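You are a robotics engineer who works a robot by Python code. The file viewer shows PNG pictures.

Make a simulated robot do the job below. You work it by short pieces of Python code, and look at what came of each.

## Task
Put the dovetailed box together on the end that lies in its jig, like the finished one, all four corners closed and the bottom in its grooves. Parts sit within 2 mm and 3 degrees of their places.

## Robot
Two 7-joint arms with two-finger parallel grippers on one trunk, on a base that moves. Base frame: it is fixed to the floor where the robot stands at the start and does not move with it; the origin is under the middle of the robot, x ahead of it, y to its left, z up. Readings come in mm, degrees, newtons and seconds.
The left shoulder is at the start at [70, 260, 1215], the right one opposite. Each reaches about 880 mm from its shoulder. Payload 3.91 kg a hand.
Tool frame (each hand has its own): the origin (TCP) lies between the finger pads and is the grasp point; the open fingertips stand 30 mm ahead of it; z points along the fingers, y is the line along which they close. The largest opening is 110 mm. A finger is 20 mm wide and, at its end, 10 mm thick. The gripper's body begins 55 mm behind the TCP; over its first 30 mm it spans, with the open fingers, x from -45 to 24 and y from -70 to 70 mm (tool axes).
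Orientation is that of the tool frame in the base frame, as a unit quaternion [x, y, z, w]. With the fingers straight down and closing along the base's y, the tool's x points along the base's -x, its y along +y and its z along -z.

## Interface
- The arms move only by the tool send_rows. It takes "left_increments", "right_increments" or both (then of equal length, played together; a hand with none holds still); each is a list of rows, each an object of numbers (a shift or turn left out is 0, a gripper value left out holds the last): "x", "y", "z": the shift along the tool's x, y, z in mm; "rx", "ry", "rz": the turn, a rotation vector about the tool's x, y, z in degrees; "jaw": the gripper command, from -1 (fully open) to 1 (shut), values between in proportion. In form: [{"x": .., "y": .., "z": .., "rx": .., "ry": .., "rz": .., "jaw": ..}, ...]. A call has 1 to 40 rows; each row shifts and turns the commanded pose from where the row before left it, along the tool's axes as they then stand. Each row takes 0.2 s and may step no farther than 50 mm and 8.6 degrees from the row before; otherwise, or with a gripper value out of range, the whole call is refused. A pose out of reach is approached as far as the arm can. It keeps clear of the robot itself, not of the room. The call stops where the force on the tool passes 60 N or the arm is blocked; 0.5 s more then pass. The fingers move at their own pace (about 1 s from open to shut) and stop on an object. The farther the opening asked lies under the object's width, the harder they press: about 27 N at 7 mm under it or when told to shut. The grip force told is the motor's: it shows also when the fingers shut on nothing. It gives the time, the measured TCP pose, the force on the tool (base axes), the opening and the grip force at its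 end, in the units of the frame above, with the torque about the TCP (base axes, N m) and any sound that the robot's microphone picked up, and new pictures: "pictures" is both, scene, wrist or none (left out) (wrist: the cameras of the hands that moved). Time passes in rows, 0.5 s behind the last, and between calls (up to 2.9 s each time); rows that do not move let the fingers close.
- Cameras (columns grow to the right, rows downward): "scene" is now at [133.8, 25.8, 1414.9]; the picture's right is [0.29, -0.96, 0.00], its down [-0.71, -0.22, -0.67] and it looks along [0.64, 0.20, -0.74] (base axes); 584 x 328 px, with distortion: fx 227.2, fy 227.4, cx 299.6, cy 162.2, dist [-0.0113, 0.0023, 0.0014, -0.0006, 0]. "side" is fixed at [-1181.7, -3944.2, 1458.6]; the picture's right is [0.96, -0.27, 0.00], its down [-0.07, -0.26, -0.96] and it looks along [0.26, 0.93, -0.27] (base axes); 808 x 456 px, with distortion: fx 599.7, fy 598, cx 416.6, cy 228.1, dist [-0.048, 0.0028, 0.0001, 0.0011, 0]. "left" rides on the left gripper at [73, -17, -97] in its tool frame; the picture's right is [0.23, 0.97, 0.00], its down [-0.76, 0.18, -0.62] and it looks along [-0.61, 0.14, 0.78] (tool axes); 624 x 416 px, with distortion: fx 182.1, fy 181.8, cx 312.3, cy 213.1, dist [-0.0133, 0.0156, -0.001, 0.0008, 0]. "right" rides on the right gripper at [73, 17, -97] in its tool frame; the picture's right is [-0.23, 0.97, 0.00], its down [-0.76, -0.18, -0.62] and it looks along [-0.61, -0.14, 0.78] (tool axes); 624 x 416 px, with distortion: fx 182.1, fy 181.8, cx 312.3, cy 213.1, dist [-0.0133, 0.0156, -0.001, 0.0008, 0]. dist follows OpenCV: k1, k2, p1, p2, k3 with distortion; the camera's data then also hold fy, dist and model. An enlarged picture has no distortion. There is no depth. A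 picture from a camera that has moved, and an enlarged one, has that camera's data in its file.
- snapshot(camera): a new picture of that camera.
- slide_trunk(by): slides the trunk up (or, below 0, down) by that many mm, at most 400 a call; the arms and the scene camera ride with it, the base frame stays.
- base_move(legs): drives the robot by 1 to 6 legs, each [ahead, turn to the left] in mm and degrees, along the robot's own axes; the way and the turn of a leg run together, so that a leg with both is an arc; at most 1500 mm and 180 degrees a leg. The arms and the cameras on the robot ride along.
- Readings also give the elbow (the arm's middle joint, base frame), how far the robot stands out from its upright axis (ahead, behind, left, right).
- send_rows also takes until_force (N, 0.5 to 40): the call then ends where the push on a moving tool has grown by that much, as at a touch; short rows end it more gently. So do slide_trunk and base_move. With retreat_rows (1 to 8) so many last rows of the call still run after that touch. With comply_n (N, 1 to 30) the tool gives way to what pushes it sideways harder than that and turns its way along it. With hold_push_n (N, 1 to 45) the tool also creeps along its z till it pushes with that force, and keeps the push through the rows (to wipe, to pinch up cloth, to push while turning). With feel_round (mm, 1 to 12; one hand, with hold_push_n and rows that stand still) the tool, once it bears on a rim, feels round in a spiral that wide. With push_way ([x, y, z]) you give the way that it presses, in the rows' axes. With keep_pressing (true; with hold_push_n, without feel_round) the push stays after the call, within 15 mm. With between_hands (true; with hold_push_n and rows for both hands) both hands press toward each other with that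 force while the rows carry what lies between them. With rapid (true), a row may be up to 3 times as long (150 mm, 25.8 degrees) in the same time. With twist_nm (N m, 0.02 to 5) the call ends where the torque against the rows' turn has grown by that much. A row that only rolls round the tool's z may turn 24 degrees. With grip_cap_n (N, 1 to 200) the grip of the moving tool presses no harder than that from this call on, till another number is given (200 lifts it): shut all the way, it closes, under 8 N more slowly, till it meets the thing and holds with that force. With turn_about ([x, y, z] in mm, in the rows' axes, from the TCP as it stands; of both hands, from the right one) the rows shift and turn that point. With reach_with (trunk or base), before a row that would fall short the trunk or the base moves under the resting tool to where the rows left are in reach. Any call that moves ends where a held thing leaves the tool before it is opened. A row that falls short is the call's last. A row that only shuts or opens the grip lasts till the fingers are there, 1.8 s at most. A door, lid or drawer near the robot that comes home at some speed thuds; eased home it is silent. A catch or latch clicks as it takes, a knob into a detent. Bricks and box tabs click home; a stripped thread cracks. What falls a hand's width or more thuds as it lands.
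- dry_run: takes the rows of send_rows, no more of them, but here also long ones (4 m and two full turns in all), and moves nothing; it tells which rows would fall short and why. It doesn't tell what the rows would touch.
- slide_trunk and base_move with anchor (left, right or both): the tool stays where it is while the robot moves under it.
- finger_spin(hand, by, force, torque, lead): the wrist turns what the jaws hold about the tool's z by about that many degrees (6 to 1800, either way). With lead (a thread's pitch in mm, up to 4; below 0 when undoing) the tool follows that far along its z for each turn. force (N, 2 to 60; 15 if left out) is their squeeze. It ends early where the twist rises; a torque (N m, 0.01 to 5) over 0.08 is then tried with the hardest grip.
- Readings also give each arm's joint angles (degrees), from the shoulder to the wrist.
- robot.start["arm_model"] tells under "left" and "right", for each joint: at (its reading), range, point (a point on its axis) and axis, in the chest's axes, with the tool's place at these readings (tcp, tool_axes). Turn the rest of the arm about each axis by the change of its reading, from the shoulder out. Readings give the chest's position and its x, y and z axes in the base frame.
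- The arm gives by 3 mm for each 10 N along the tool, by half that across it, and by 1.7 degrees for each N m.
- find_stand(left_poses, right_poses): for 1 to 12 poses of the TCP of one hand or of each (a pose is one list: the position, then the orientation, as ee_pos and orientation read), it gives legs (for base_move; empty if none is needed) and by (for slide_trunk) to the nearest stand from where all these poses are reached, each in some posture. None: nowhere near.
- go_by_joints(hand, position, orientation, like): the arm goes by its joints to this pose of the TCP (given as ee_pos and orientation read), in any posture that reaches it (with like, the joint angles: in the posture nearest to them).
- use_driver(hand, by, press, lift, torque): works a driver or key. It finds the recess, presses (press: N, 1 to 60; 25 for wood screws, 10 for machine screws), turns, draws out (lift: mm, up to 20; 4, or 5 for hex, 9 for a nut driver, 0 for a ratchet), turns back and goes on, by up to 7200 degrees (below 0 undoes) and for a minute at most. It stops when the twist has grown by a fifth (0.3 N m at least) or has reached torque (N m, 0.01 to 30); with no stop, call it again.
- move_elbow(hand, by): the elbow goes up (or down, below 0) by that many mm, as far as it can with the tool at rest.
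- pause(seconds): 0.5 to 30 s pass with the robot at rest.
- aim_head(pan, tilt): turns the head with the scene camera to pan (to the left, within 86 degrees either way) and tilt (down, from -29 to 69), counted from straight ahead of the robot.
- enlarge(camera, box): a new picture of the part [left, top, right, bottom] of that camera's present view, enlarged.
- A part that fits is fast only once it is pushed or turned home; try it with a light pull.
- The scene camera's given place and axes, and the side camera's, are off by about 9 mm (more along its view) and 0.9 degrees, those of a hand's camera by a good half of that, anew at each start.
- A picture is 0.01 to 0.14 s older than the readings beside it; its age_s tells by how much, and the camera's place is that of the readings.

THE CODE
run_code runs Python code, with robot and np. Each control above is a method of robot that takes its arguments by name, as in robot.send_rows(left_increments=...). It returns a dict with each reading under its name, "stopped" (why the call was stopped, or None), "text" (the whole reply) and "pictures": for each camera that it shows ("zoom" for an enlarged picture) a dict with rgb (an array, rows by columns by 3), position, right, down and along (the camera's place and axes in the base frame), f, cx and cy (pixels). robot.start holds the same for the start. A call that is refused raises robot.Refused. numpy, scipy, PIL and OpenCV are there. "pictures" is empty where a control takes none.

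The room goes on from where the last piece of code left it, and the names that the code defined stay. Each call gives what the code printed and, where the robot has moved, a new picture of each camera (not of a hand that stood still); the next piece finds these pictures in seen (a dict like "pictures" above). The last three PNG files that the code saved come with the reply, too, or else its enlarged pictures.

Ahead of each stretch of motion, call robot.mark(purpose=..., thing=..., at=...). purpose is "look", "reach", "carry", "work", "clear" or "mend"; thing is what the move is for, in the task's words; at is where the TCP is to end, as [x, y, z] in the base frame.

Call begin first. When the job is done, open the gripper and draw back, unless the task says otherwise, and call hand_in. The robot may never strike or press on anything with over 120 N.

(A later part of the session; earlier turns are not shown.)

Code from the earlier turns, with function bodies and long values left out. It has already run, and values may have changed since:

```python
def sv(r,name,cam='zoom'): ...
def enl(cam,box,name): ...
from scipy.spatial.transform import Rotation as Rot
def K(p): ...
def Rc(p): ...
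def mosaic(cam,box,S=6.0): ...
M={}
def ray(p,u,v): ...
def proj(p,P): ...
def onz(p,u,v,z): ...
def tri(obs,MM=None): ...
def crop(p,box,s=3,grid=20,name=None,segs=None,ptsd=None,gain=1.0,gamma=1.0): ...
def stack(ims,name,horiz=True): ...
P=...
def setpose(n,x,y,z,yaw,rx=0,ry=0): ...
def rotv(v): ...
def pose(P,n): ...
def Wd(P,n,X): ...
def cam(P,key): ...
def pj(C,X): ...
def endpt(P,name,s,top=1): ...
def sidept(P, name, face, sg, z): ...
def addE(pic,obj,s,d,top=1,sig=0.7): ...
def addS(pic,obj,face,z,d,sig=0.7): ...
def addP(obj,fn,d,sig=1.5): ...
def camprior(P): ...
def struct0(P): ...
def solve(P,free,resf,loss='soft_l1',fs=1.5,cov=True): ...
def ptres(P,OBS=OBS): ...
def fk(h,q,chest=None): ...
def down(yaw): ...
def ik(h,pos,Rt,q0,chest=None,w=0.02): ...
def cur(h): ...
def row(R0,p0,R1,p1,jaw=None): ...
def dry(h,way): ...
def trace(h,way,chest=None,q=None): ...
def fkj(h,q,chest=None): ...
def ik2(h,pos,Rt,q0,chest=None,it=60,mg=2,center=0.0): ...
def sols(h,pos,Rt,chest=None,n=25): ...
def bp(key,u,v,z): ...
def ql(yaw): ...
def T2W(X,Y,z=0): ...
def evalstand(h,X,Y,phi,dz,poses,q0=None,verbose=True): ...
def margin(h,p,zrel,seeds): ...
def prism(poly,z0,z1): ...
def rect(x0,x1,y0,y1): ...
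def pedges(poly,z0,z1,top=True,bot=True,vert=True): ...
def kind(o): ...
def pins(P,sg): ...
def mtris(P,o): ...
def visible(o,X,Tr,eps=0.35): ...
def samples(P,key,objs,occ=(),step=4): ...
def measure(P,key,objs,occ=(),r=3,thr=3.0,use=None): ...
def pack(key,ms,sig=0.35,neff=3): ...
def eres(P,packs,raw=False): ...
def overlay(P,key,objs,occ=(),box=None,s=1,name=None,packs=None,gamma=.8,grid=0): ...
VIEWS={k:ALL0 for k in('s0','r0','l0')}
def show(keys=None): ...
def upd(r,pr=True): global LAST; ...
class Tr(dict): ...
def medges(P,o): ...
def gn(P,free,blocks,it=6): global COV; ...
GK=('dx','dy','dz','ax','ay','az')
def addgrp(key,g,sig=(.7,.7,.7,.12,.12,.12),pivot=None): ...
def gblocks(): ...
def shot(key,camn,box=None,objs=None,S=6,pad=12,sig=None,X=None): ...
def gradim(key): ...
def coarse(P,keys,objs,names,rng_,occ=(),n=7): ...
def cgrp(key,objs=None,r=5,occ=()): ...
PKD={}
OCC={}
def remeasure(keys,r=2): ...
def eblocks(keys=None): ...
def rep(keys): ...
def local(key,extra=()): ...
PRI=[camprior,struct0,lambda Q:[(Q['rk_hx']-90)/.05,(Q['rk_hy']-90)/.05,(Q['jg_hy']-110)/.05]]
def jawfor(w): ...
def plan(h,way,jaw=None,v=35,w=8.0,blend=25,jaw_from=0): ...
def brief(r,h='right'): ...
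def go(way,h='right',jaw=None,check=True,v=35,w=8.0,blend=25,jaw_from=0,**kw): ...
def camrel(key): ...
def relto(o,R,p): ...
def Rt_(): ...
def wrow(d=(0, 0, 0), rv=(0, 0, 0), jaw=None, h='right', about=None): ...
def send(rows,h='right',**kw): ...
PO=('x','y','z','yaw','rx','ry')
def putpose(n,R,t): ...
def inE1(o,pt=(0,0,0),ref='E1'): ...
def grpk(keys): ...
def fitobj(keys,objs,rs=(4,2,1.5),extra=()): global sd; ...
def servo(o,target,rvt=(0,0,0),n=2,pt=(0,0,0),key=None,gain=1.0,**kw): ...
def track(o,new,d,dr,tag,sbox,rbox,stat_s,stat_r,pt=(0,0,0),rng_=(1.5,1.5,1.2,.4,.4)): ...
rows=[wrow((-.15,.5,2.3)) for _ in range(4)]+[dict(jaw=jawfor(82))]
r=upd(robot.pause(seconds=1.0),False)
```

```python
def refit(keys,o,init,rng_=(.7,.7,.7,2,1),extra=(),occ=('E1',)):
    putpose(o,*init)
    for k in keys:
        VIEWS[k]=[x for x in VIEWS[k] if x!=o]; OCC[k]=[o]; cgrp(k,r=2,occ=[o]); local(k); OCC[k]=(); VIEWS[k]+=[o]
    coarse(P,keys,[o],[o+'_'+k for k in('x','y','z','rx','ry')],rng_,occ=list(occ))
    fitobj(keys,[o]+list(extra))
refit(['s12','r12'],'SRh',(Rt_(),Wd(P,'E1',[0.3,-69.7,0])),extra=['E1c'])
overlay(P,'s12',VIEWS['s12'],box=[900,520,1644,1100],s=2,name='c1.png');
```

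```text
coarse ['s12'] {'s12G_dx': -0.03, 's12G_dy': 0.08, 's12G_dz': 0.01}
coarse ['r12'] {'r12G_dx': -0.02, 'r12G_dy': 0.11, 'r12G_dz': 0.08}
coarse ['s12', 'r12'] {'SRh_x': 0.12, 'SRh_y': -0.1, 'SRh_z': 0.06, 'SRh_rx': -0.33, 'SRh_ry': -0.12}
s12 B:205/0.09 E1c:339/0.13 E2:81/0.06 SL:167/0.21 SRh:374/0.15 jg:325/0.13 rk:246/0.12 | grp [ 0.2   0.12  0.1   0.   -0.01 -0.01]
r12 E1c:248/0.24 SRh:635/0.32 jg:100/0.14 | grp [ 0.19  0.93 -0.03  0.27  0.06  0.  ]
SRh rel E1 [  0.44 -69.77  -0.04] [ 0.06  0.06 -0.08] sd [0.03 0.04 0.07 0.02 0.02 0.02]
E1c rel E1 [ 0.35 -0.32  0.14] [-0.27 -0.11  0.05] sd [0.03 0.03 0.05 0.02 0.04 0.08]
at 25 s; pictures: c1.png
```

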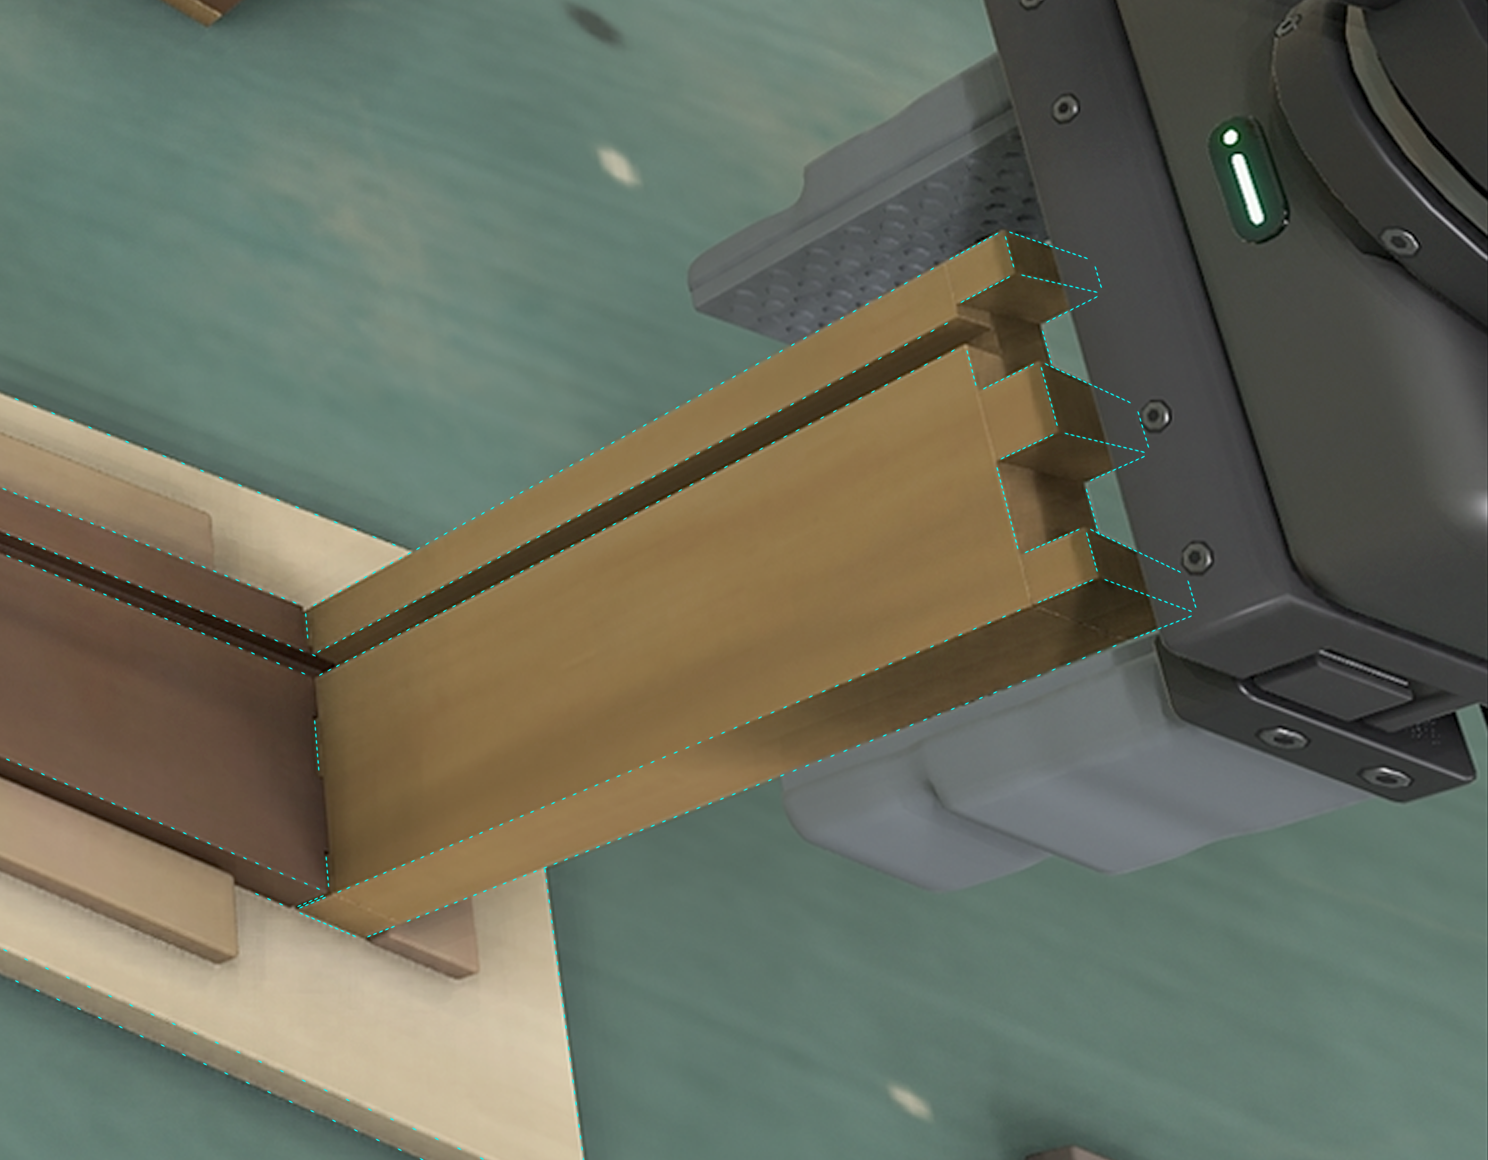

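```python
c0=sum((b(P)**2).sum() for b in eblocks(['s12','r12']))
Q0=dict(P)
for k in('z','rx','ry'): P['E1c_'+k]=P['E1_'+k]
remeasure(['s12','r12'],2); c,sd=gn(P,grpk(['s12','r12'])+['E1c_x','E1c_y','E1c_yaw']+['SRh_'+k for k in PO],eblocks(['s12','r12'])+gblocks())
print(c0,c); rep(['s12','r12']); print(inE1('E1c'),inE1('SRh'))
for k in('s11','r11','s9','r9'): PKD.pop(k,None)
R0,p0=cur('right')
YW=P['SL_yaw']-90
tgt=np.array([P['SL_x'],P['SL_y'],974.]); print(tgt,P['SL_z']+P['L'])
robot.mark(purpose='reach',thing='left side in the rack',at=[float(v) for v in tgt])
r=go([(np.r_[p0[:2],1066],R0),(np.r_[tgt[:2],1060],YW),(tgt,YW)],v=32,blend=18)
```

```text
551.4169127135524 641.5833330975245
s12 B:205/0.09 E1c:338/0.13 E2:81/0.05 SL:167/0.20 SRh:386/0.15 jg:325/0.11 rk:246/0.12 | grp [ 0.2   0.1   0.15  0.01 -0.01 -0.01]
r12 E1c:248/0.23 SRh:662/0.32 jg:100/0.12 | grp [0.11 0.93 0.07 0.23 0.01 0.04]
(array([ 0.32, -0.22,  0.  ]), array([ 0.03, -0.06,  0.12])) (array([  0.48, -69.84,   0.04]), array([ 0.02,  0.02, -0.06]))
[470.49 252.3  974.  ] 1002.7816387498219
t 28.8 stopped: None | pos [472.1 253.4 974. ] yaw -67.83 z-axis [0.0, 0.0, -1.0] F [0.6, -0.6, -0.4] Tq [0.02, 0.02, 0.03] w 82.0 grip 0.2 q [109.9, -2.2, -114.7, 96.0, -62.6, 17.2, -74.3] chest [53.1, 14.2, 1214.5]
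   > right joints allow a turn about the tool's z of: [250.0, -110.0]
at 29 s; pictures: scene, right, side
```

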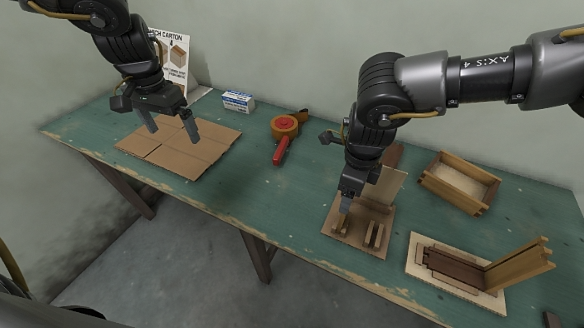

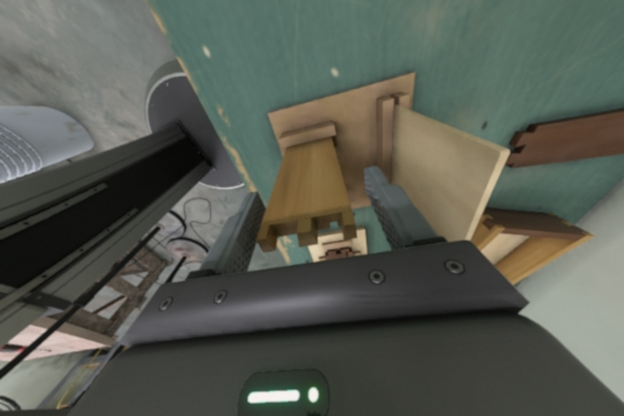

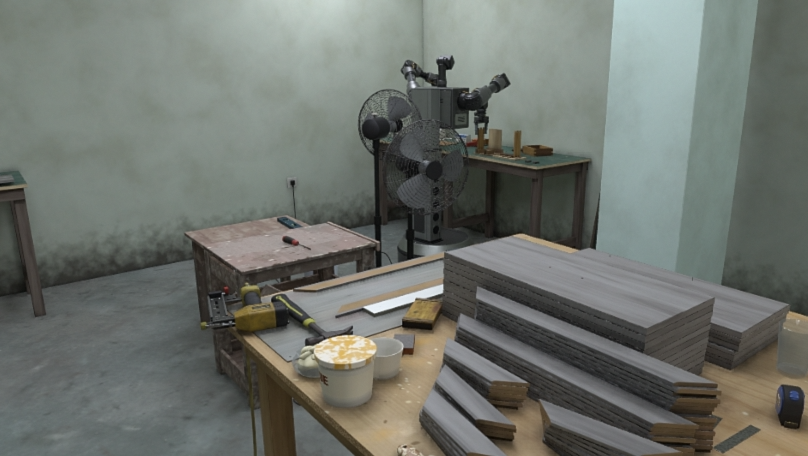

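```python
shot('s13','scene',[310,130,584,328]); shot('r13','right',[245,60,624,260],S=4)
VIEWS['s13']=['SL','E1c','SRh','E2','B','rk','jg']; VIEWS['r13']=['SL','B','rk','E2']
for k in('s13','r13'): cgrp(k,r=3); local(k)
remeasure(['s13','r13']); 
FLAT=lambda Q:[(Q['E1c_z']-Q['E1_z'])/.05,Q['E1c_rx']/.03,Q['E1c_ry']/.05]
c,sd=gn(P,list(P),eblocks()+gblocks()+PRI+[FLAT],it=3); print(c); rep(['s13','r13'])
show(['zt','right_tx','right_ty','right_tz','right_rx','right_ry','right_rz']); print(inE1('E1c'),inE1('SRh'))
def intool(o,key,pt):
    R,p=camrel(key); return R.T@(Wd(P,o,pt)-p)
for o,k in(('SRa','r5'),('SRb','r6'),('SRc','r7'),('SL','r13')): print(o,intool(o,k,[0,0,164]),intool(o,k,[0,0,0]))
print(relto('SL',*camrel('r13')))
overlay(P,'s13',VIEWS['s13'],name='c1.png',s=.9); overlay(P,'r13',VIEWS['r13'],name='c2.png');
```

```text
s13 [310, 130, 584, 328] (1188, 1644, 3)
r13 [245, 60, 624, 260] (800, 1516, 3)
coarse ['s13'] {'s13G_dx': 0.14, 's13G_dy': 0.03, 's13G_dz': 0.35}
coarse ['r13'] {'r13G_dx': -1.74, 'r13G_dy': 1.47, 'r13G_dz': -0.07}
5690.528149953371
s13 B:93/0.13 E1c:341/0.09 E2:63/0.08 SL:56/0.23 SRh:477/0.12 jg:324/0.11 rk:237/0.11 | grp [ 0.16  0.28  0.14 -0.   -0.   -0.04]
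r13 B:139/0.50 E2:256/0.19 SL:395/0.21 rk:54/0.08 | grp [-1.91  0.92 -0.06  0.01  0.06  0.07]
zt=819.71(2.22) right_tx=3.04(0.45) right_ty=10.57(1.41) right_tz=-13.78(1.78) right_rx=-0.17(0.04) right_ry=-0.01(0.06) right_rz=0.00(0.07)
(array([ 0.31, -0.25,  0.06]), array([-0.07, -0.07,  0.1 ])) (array([  0.46, -69.81,   0.31]), array([ 0.01, -0.  , -0.11]))
SRa [  0.38   2.41 -16.28] [  0.09   1.42 147.72]
SRb [  1.24   2.08 -17.39] [  0.89   0.92 146.61]
SRc [  0.23   2.05 -15.99] [  0.19   0.79 148.01]
SL [ -2.31   0.05 -15.38] [ -2.27   0.21 148.62]
(array([ -0.07,   2.19, 148.62]), array([ 0.03,  0.05, -0.04]))
at 29 s; pictures: c1.png, c2.png
```

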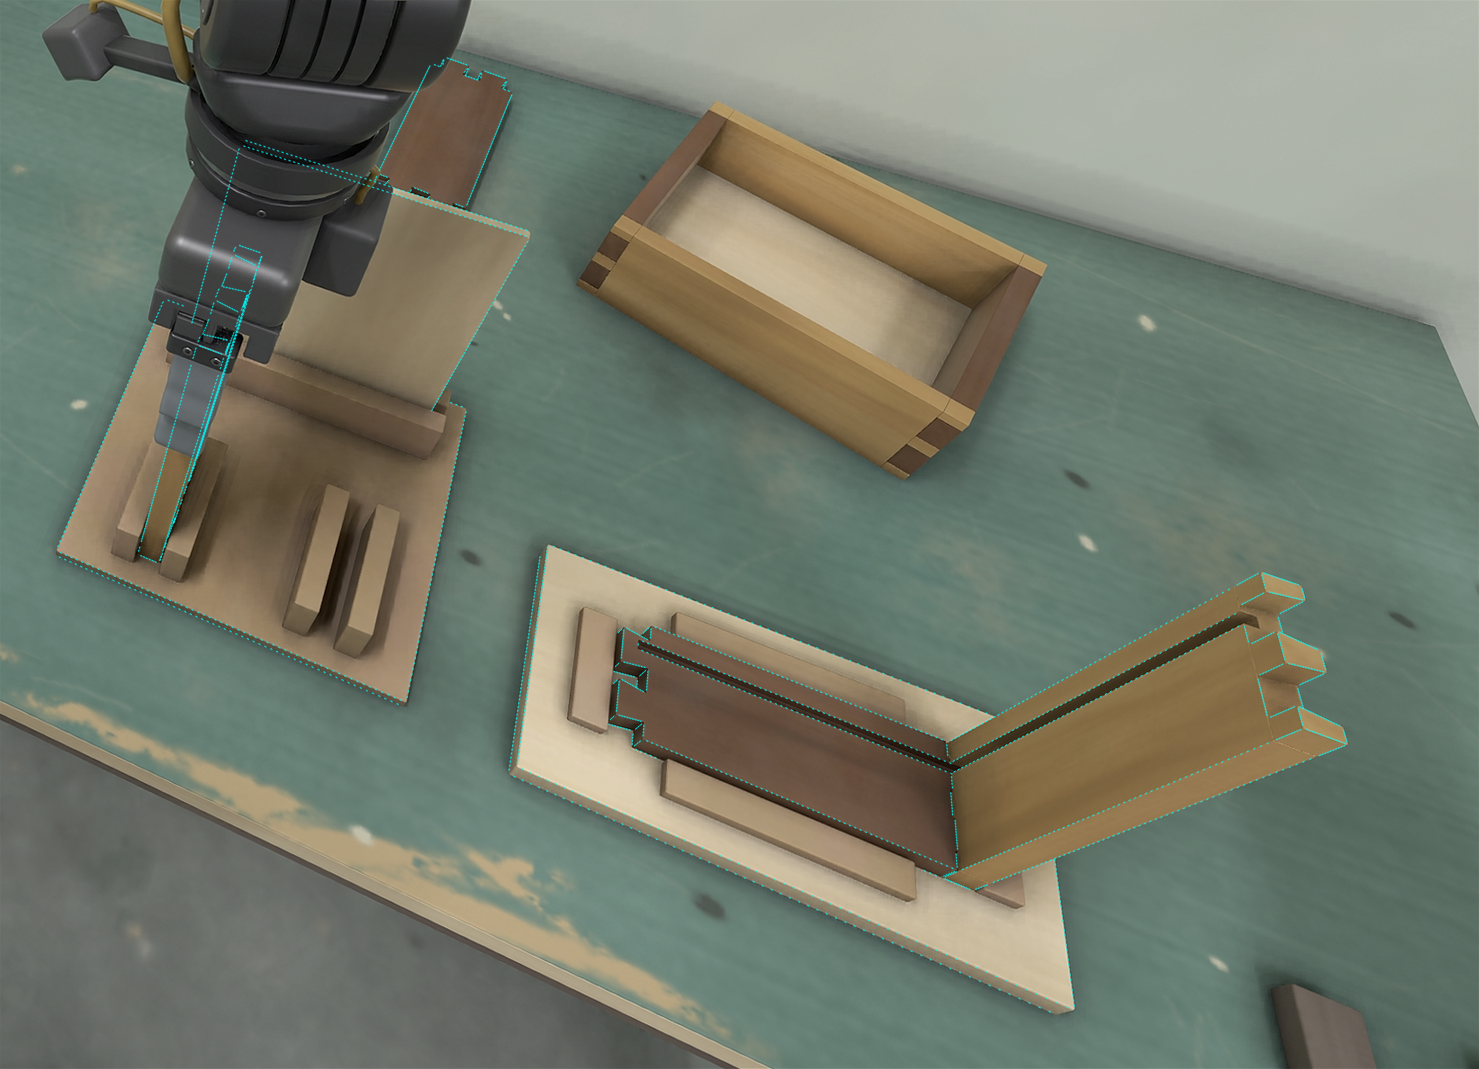

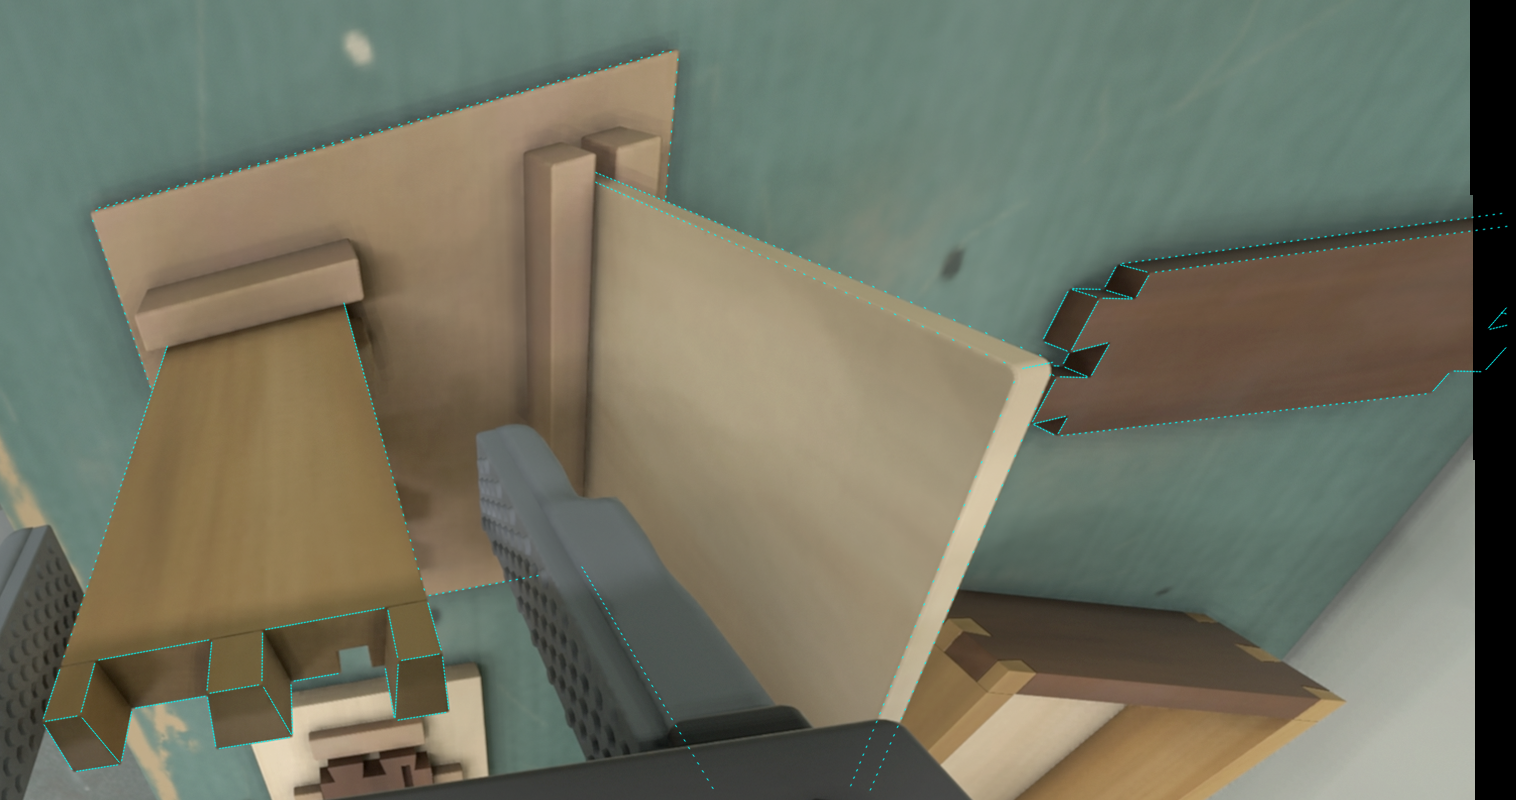

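```python
def onplane(key,uv,o,axis,val):
    R,t,f,cx,cy=cam(P,key); d=R.T@np.array([(uv[0]-cx)/f,(uv[1]-cy)/f,1]); Ro,to=pose(P,o); t=Ro.T@(t-to); d=Ro.T@d
    return t+d*(val-t[axis])/d[axis]
for uv,x in(((1303,665),29),((1317,671.5),29),((1344.5,837),-29)): print(onplane('s5',uv,'SRa',0,x))
stack([crop(M['s5'],[1280,610,1400,700],6,grid=10),crop(M['s5'],[1320,800,1440,900],6,grid=10)],'c1.png')
crop(M['r5'],[230,980,900,1250],2.2,grid=20,name='c2.png');
```

```text
[ 29.    10.7  138.81]
[ 29.     6.25 137.99]
[-29.     8.36 136.21]
at 29 s; pictures: c1.png, c2.png
```

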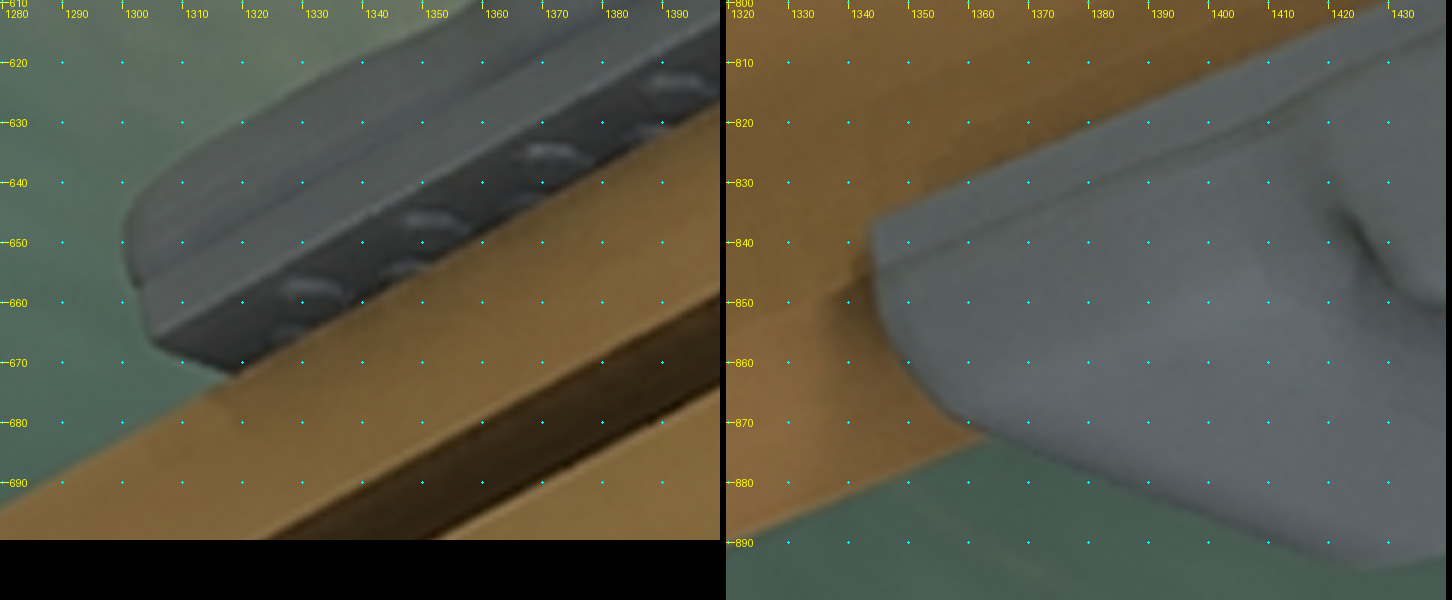

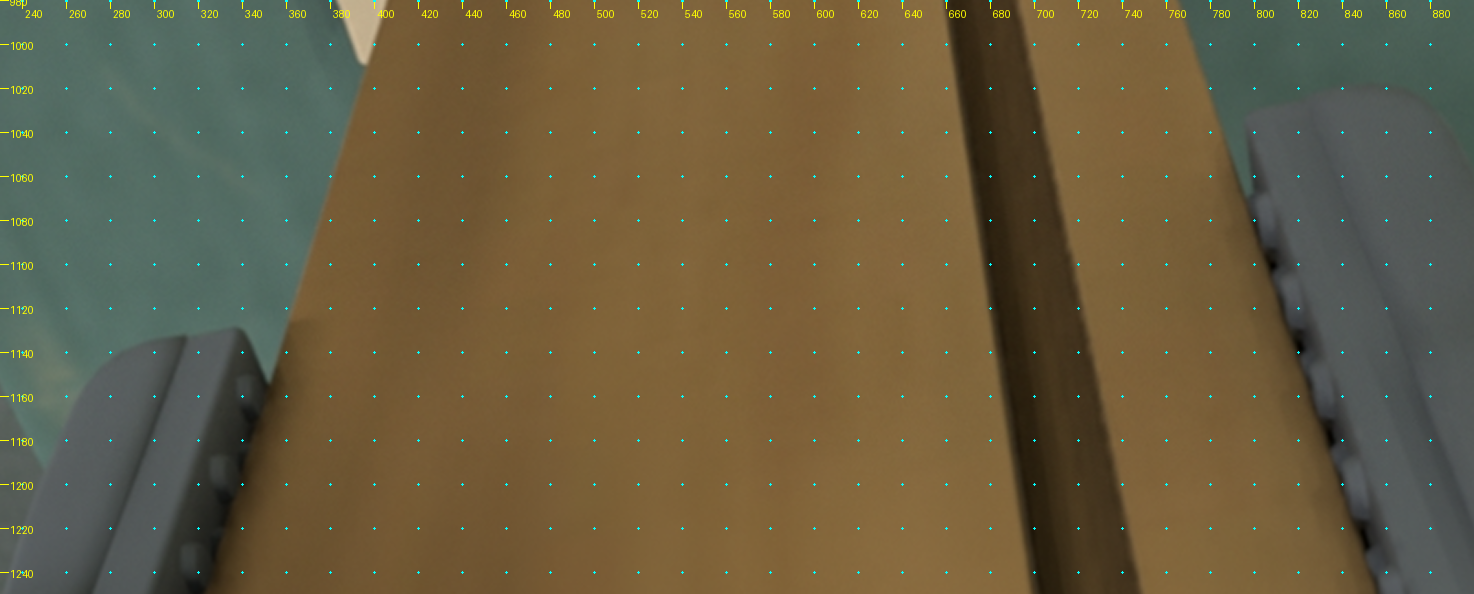

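```python
def tri2(obs):
    A=np.zeros((3,3));b=np.zeros(3);rs=[]
    for k,(u,v) in obs.items():
        R,t,f,cx,cy=cam(P,k); d=R.T@np.array([(u-cx)/f,(v-cy)/f,1]); d/=np.linalg.norm(d);Pm=np.eye(3)-np.outer(d,d);A+=Pm;b+=Pm@t;rs.append((t,Pm))
    X=np.linalg.solve(A,b); return X,[round(float(np.linalg.norm(Pm@(X-o))),2) for o,Pm in rs]
FO=[dict(s5=(1304.5,667),r5=(796,1033)),dict(s5=(1344,836.5),r5=(338,1128))]
for o in FO:
    X,e=tri2(o); Ro,to=pose(P,'SRa'); print(Ro.T@(X-to),e)
def toolpose(Q,key):
    p=M[key]; g=p['grp']; h=p['cam']; dR=rotv([Q[g+'_ax'],Q[g+'_ay'],Q[g+'_az']])
    if '_Rt' not in p: p['_Rt']=Rot.from_quat(p['st'][h+'_orientation']).as_matrix()
    return dR@p['_Rt'],np.array(p['st'][h+'_ee_pos'])+[Q[g+'_dx'],Q[g+'_dy'],Q[g+'_dz']]
P['fg_x']=9.6;P['fg_y']=29.5;P['fg_z']=29.8
def fingerblock(Q):
    R,p=toolpose(Q,'r5'); r=[]
    for o,s in zip(FO,(1,-1)):
        X=R@np.array([Q['fg_x'],s*Q['fg_y'],Q['fg_z']])+p
        for k,uv in o.items(): r+=list((pj(cam(Q,k),X)[0]-uv)/1.0)
    return r+[(Q['fg_x']-9.6)/.3,(Q['fg_z']-29.8)/.1]
PRI=PRI[:3]+[FLAT,fingerblock]
c,sd=gn(P,list(P),eblocks()+gblocks()+PRI,it=5); print(c); rep(['r1','r2','r3','r5','r6','s13','r13']); print(np.array(fingerblock(P)))
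show(['zt','fg_x','fg_y','fg_z','right_tx','right_ty','right_tz','right_rx','right_ry','right_rz','scene_tx','scene_ty','scene_tz']); print(inE1('E1c'),inE1('SRh'))
for o,k in(('SRa','r5'),('SRb','r6'),('SRc','r7'),('SL','r13')): print(o,intool(o,k,[0,0,164]),intool(o,k,[0,0,0]))
print(relto('SL',*camrel('r13')))
```

```text
[ 30.08   8.72 136.81] [0.1, 0.1]
[-29.65   9.44 137.26] [0.13, 0.13]
5608.080723207113
r1 B:33/0.20 E1:408/0.22 SL:462/0.12 SR:263/0.22 jg:343/0.09 rk:212/0.17 | grp [-0.43  0.3   0.6   0.15  0.01  0.05]
r2 B:145/0.23 E1:272/0.29 SL:451/0.18 SR:378/0.20 jg:184/0.17 rk:99/0.13 | grp [-0.08  0.04 -0.66  0.11 -0.04 -0.05]
r3 B:97/0.12 SL:511/0.19 SR:450/0.18 rk:63/0.11 | grp [ 1.24 -0.14  1.01  0.09 -0.05  0.09]
r5 E1:287/0.15 SRa:707/0.37 jg:105/0.08 | grp [ 1.24  0.77 -0.13 -0.12 -0.07  0.05]
r6 E1:277/0.11 SRb:697/0.36 jg:105/0.06 | grp [ 1.11  1.1  -0.59  0.04 -0.03 -0.  ]
s13 B:93/0.13 E1c:341/0.09 E2:63/0.07 SL:56/0.24 SRh:477/0.12 jg:324/0.11 rk:237/0.11 | grp [ 0.13  0.31  0.11  0.   -0.   -0.04]
r13 B:139/0.45 E2:256/0.19 SL:395/0.20 rk:54/0.09 | grp [-1.32  0.81  0.03  0.01  0.05  0.07]
[ 0.53  0.02 -0.83 -0.69 -0.94  1.53 -0.12  0.62 -0.49 -0.37]
zt=800.93(0.38) fg_x=9.45(0.26) fg_y=29.91(0.10) fg_z=29.76(0.10) right_tx=0.90(0.16) right_ty=-0.88(0.25) right_tz=1.25(0.35) right_rx=-0.17(0.04) right_ry=0.01(0.05) right_rz=-0.01(0.06) scene_tx=6.45(0.49) scene_ty=-5.82(0.49) scene_tz=14.78(0.52)
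(array([ 0.31, -0.25,  0.06]), array([-0.07, -0.07,  0.1 ])) (array([  0.46, -69.8 ,   0.32]), array([ 0.01, -0.  , -0.12]))
SRa [0.48 0.19 2.6 ] [  0.21  -0.83 166.59]
SRb [ 1.33 -0.17  1.48] [  0.99  -1.35 165.48]
SRc [ 0.37 -0.21  2.89] [  0.34  -1.49 166.88]
SL [-2.16 -2.15  3.48] [ -2.12  -2.02 167.48]
(array([  2.16,   2.02, 167.48]), array([ 0.03,  0.05, -0.02]))
at 29 s; pictures: none, as the robot has not moved
```

```python
r=send([wrow((-1.9,-1.4,0),jaw=jawfor(66)),dict(jaw=1.0),{}])
shot('r14','right',[245,60,624,260],S=4); VIEWS['r14']=['B','rk','E2']; OCC['r14']=['SL']
cgrp('r14',r=3,occ=['SL']); local('r14'); rep(['r14']); print(relto('SL',*camrel('r14')))
overlay(P,'r14',['SL','B','rk'],name='c2.png');
```

```text
t 30.0 stopped: None | pos [471.5 251.1 973.7] yaw -67.82 z-axis [-0.0028, -0.0005, -1.0] F [0.1, -0.2, 0.2] Tq [0.01, 0.03, 0.02] w 57.7 grip 27.0 q [109.9, -1.9, -114.6, 96.6, -62.6, 17.0, -73.9] chest [53.1, 14.4, 1214.5]
   > right joints allow a turn about the tool's z of: [250.0, -110.0]
r14 [245, 60, 624, 260] (800, 1516, 3)
coarse ['r14'] {'r14G_dx': 0.48, 'r14G_dy': 1.4, 'r14G_dz': -0.63}
r14 B:178/0.31 E2:233/0.17 rk:39/0.08 | grp [ 0.36  1.3  -0.57 -0.06 -0.06  0.1 ]
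(array([  2.46,  -0.07, 166.58]), array([-0.05,  0.13,  0.01]))
at 30 s; pictures: scene, right, side, c2.png
```

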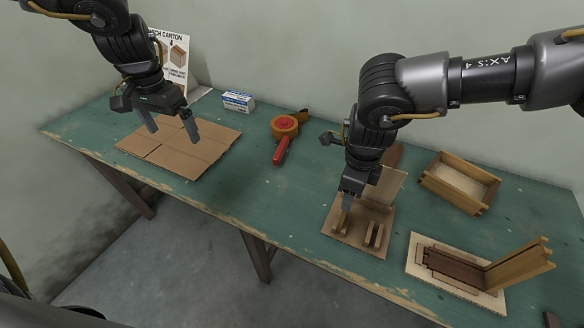

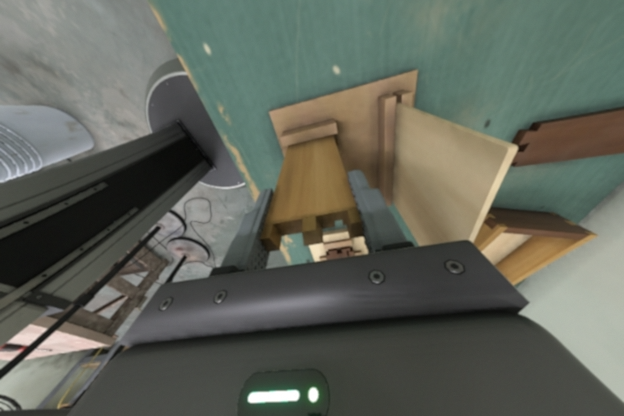

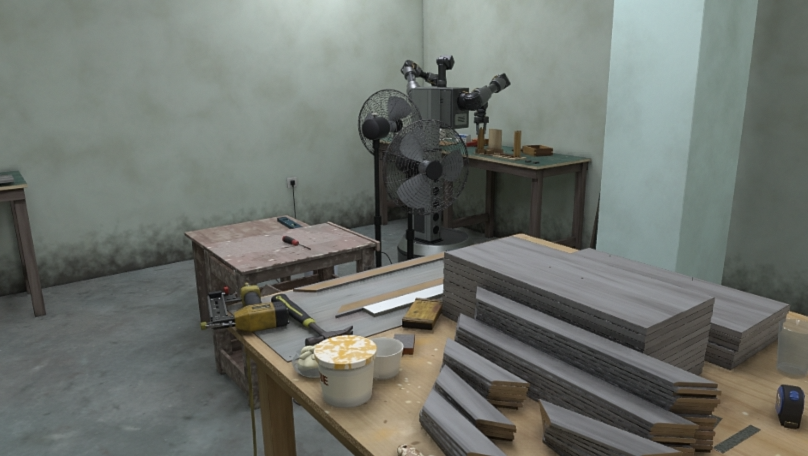

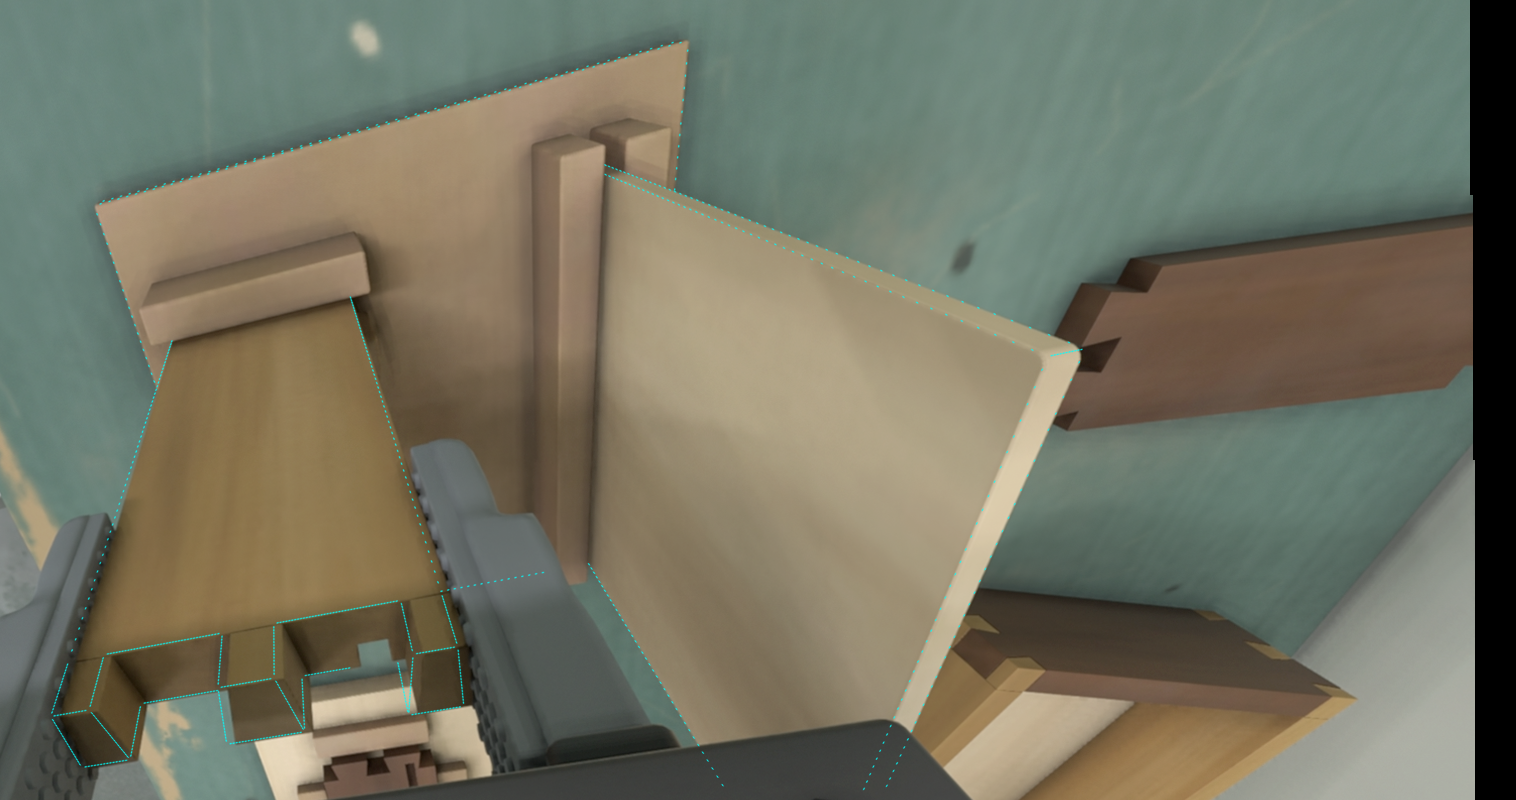

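```python
R0,p0=cur('right')
Rg=Rt_()@down(-90)
tg=Wd(P,'E1c',[0,69.3,0])+np.array([0,0,166.6]); print(tg)
robot.mark(purpose='carry',thing='left side onto the end in the jig',at=[float(v) for v in tg])
r=go([(p0+[0,0,60],R0),(tg+[0,0,54],Rg),(tg+[0,0,11.84+12],Rg)],v=28,blend=18)
putpose('SLa',Rt_(),Wd(P,'E1c',[0,69.3,23.8]))
SB=[385,150,584,328]; RB=[200,0,400,255]
def newviews(tag,o,init,stat_s,stat_r,sbox=SB,rbox=RB,rng_=(3,3,2,.7,.7),occ=('E1c',),r=3):
    ks,kr='s'+tag,'r'+tag; putpose(o,*init)
    shot(ks,'scene',sbox); shot(kr,'right',rbox); VIEWS[ks]=list(stat_s); VIEWS[kr]=list(stat_r)
    for k in(ks,kr): OCC[k]=[o]; cgrp(k,r=r,occ=[o]); local(k)
    coarse(P,[ks,kr],[o],[o+'_'+k for k in('x','y','z','rx','ry')],rng_,occ=list(occ))
    for k in(ks,kr): VIEWS[k]=VIEWS[k]+[o]; OCC[k]=()
    fitobj([ks,kr],[o])
newviews('15','SLa',pose(P,'SLa'),['E1c','jg','SRh'],['E1c','jg','rk','B'],rbox=[200,0,480,255])
overlay(P,'s15',VIEWS['s15'],name='c1.png'); overlay(P,'r15',VIEWS['r15'],name='c2.png',s=.8);
```

```text
[560.24  43.75 978.7 ]
t 33.1 stopped: None | pos [ 558.2   42.3 1002.8] yaw -67.82 z-axis [-0.0028, -0.0005, -1.0] F [0.5, -0.1, -0.3] Tq [0.0, -0.01, 0.0] w 57.7 grip 27.0 q [116.7, 31.8, -118.5, 121.9, -66.6, 12.1, -85.4] chest [52.7, 13.9, 1215.8]
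   > right joints allow a turn about the tool's z of: [250.0, -80.0]
s15 [385, 150, 584, 328] (1068, 1194, 3)
r15 [200, 0, 480, 255] (1530, 1680, 3)
coarse ['s15'] {'s15G_dx': 0.14, 's15G_dy': 0.04, 's15G_dz': 0.1}
coarse ['r15'] {'r15G_dx': 1.13, 'r15G_dy': 1.16, 'r15G_dz': -0.45}
coarse ['s15', 'r15'] {'SLa_x': -2.16, 'SLa_y': -1.23, 'SLa_z': 0.69, 'SLa_rx': 0.24, 'SLa_ry': 0.39}
s15 E1c:258/0.11 SLa:211/0.12 SRh:475/0.11 jg:309/0.09 | grp [ 0.02 -0.2  -0.04 -0.01 -0.01  0.03]
r15 E1c:59/0.38 SLa:634/0.28 jg:163/0.11 rk:66/0.53 | grp [ 0.61  1.22 -0.77 -0.03 -0.13  0.01]
SLa rel E1 [-2.35 68.73 24.49] [0.08 0.4  0.08] sd [0.03 0.02 0.05 0.02 0.02 0.02]
at 33 s; pictures: scene, right, side, c1.png, c2.png
```

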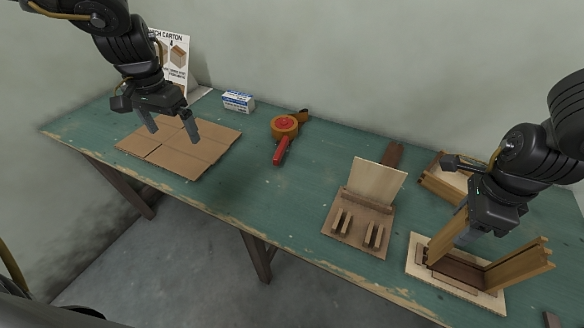

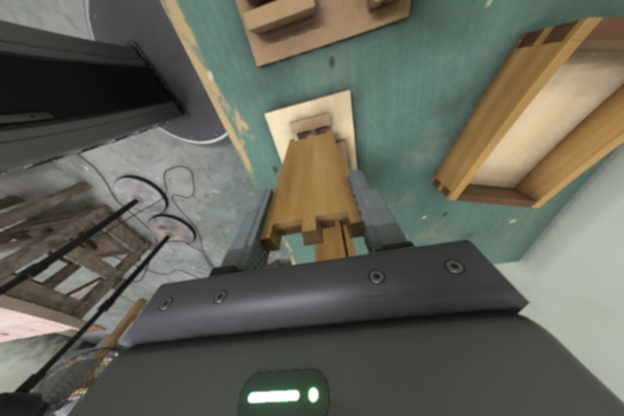

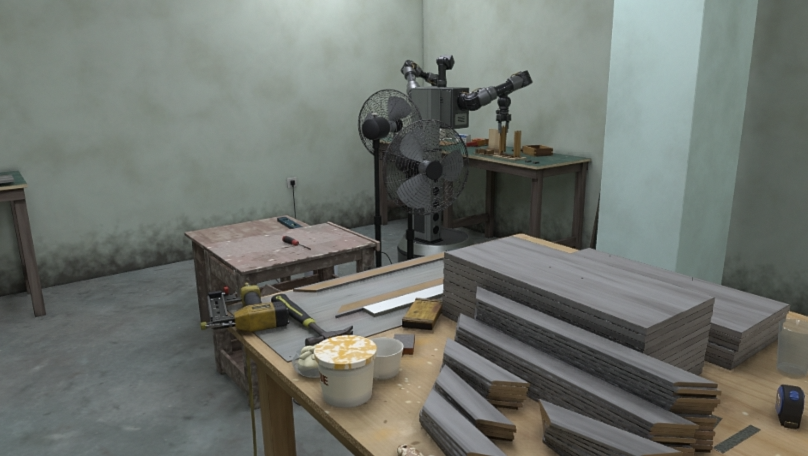

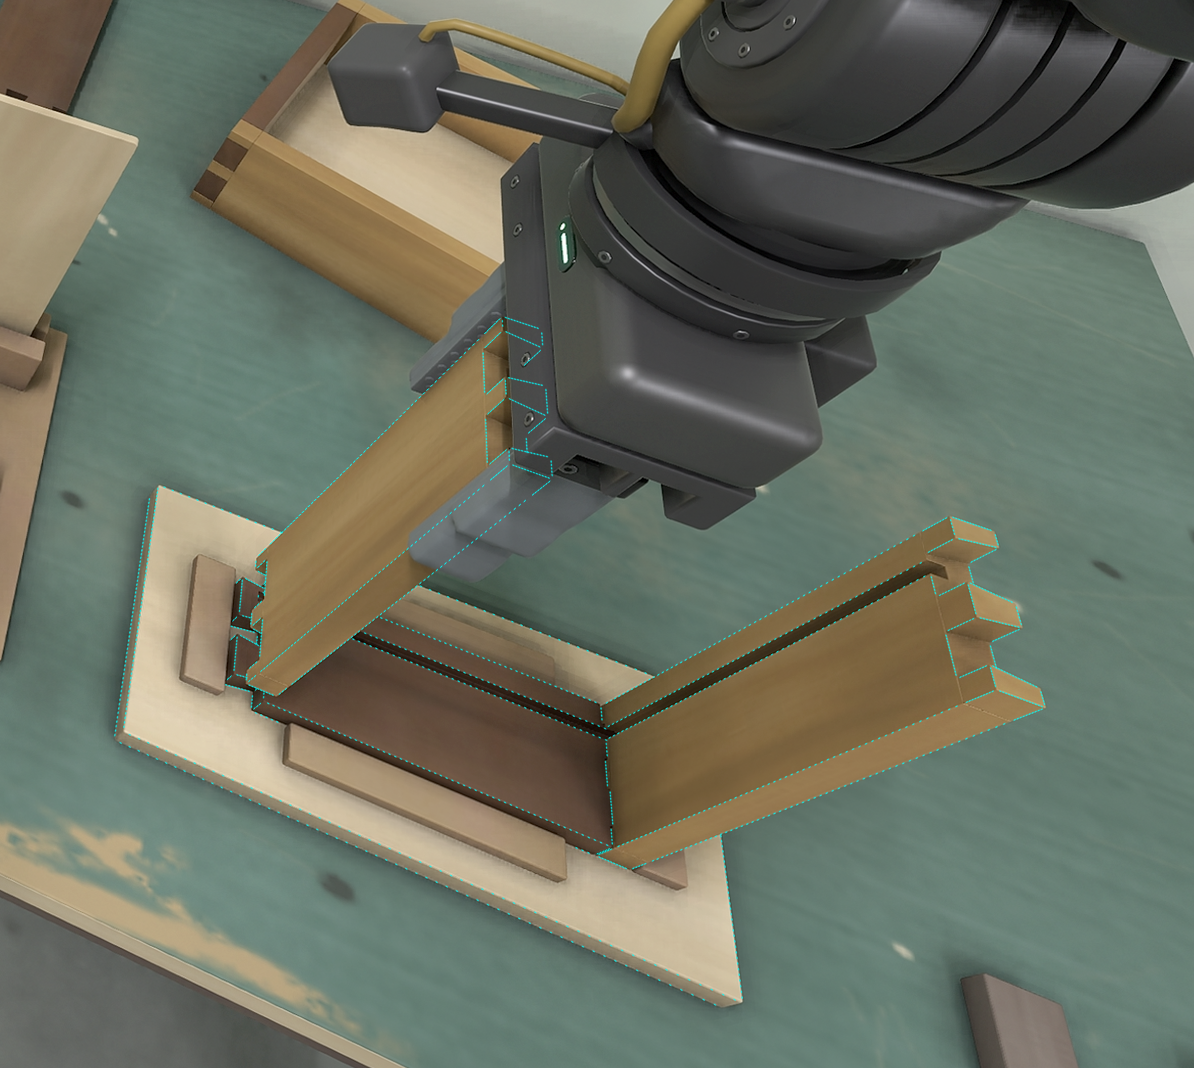

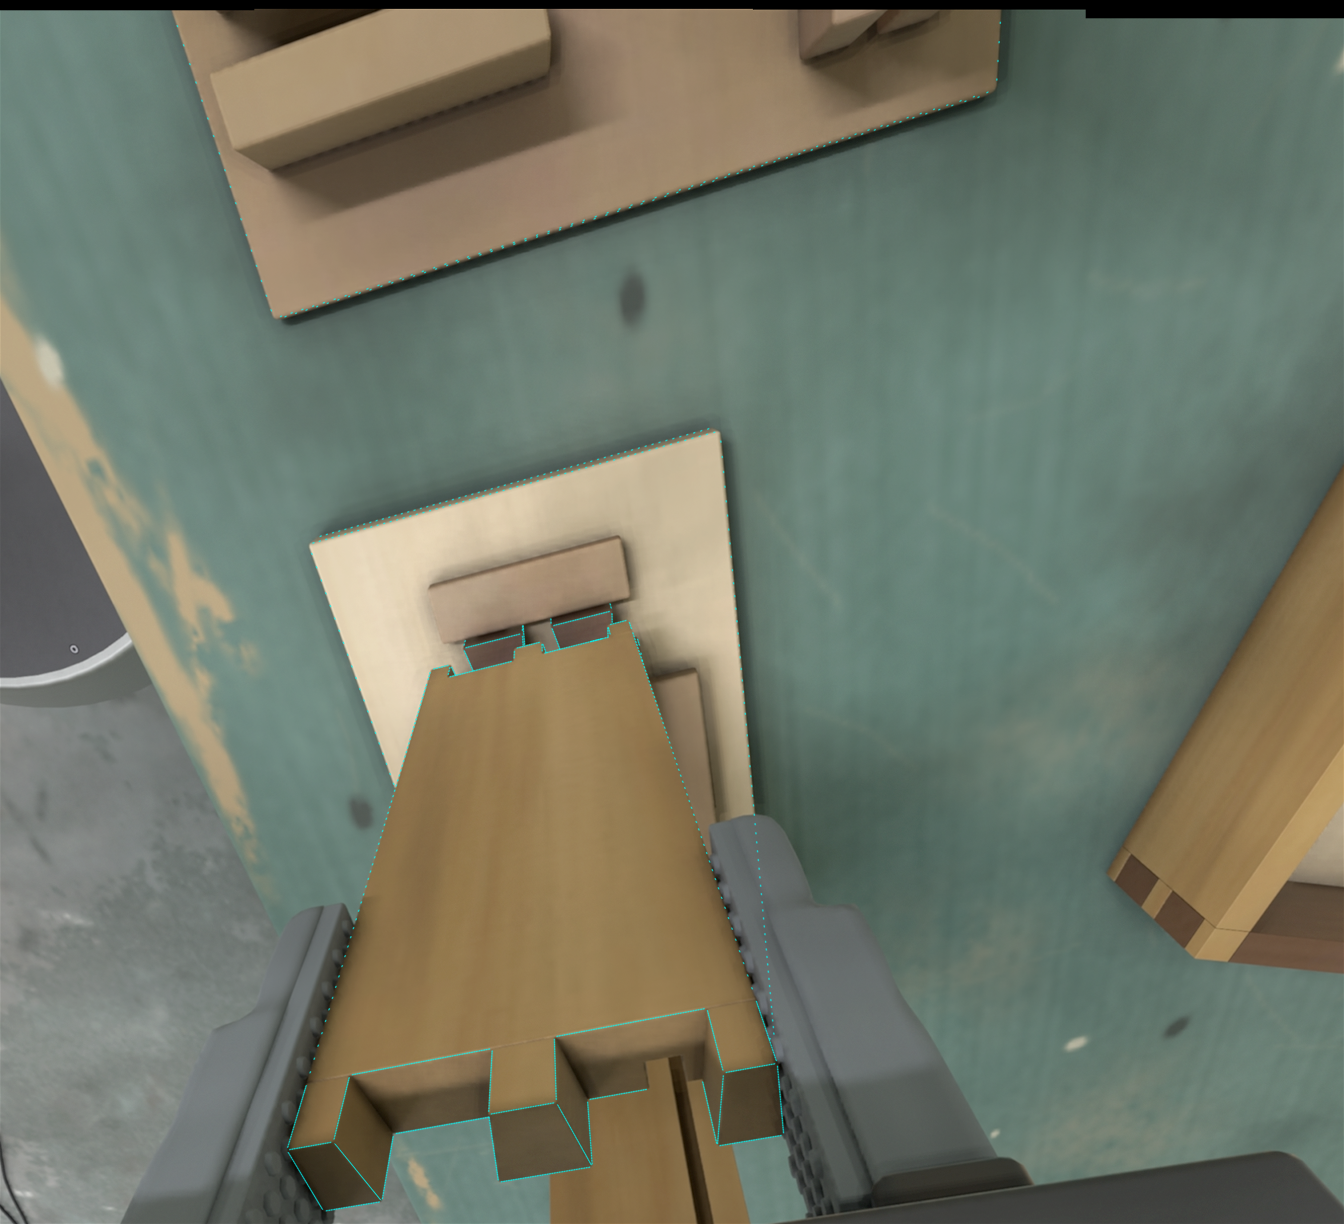

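```python
def nextinit(o,d,dr,pt=(0,0,0)):
    R,t=pose(P,o); c=R@np.array(pt,float)+t; dR=rotv(Rt_()@np.array(dr,float)); return dR@R,c+dR@(t-c)+Rt_()@np.array(d,float)
TL=Rt_().T@(Wd(P,'E1c',[0,69.35,0])-pose(P,'E1')[1]); print(TL)
r,d,dr=servo('SLa',(TL[0],TL[1],15.5),rvt=(0,0,0.1),key='r15',n=3)
newviews('16','SLb',nextinit('SLa',d,dr),['E1c','jg','SRh'],['E1c','jg','rk'],rbox=[215,0,420,255],rng_=(1.5,1.5,1.2,.4,.4))
stack([overlay(P,'s16',VIEWS['s16'],box=[170,530,370,750],s=4),overlay(P,'r16',VIEWS['r16'],box=[420,660,740,900],s=3)],'c1.png')
```

```text
[ 0.2  69.1  -0.02]
cmd d [ 2.54  0.37 -8.99] rv [-0.08 -0.4   0.02]
t 34.0 stopped: None | pos [559.7  44.8 994.8] yaw -67.83 z-axis [0.0039, 0.0094, -0.9999] F [0.1, -0.5, -0.7] Tq [0.02, -0.01, 0.02] w 57.7 grip 27.7 q [115.5, 31.7, -118.8, 121.6, -66.1, 10.4, -85.6] chest [52.7, 14.3, 1215.8]
   > right joints allow a turn about the tool's z of: [250.0, -80.0]
s16 [385, 150, 584, 328] (1068, 1194, 3)
r16 [215, 0, 420, 255] (1530, 1230, 3)
coarse ['s16'] {'s16G_dx': 0.16, 's16G_dy': -0.11, 's16G_dz': 0.12}
coarse ['r16'] {'r16G_dx': 0.66, 'r16G_dy': 0.24, 'r16G_dz': 1.03}
coarse ['s16', 'r16'] {'SLb_x': 0.57, 'SLb_y': 2.12, 'SLb_z': 0.04, 'SLb_rx': 0.42, 'SLb_ry': -0.08}
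s16 E1c:243/0.10 SLb:211/0.10 SRh:473/0.11 jg:306/0.09 | grp [-0.04 -0.18  0.04 -0.   -0.02  0.01]
r16 E1c:42/0.87 SLb:630/0.32 jg:158/0.09 rk:71/0.52 | grp [ 0.5   0.05  0.44  0.03 -0.07  0.15]
SLb rel E1 [ 1.54 70.73 15.5 ] [ 0.32 -0.08  0.03] sd [0.03 0.02 0.06 0.02 0.02 0.03]
at 34 s; pictures: scene, right, side, c1.png
```

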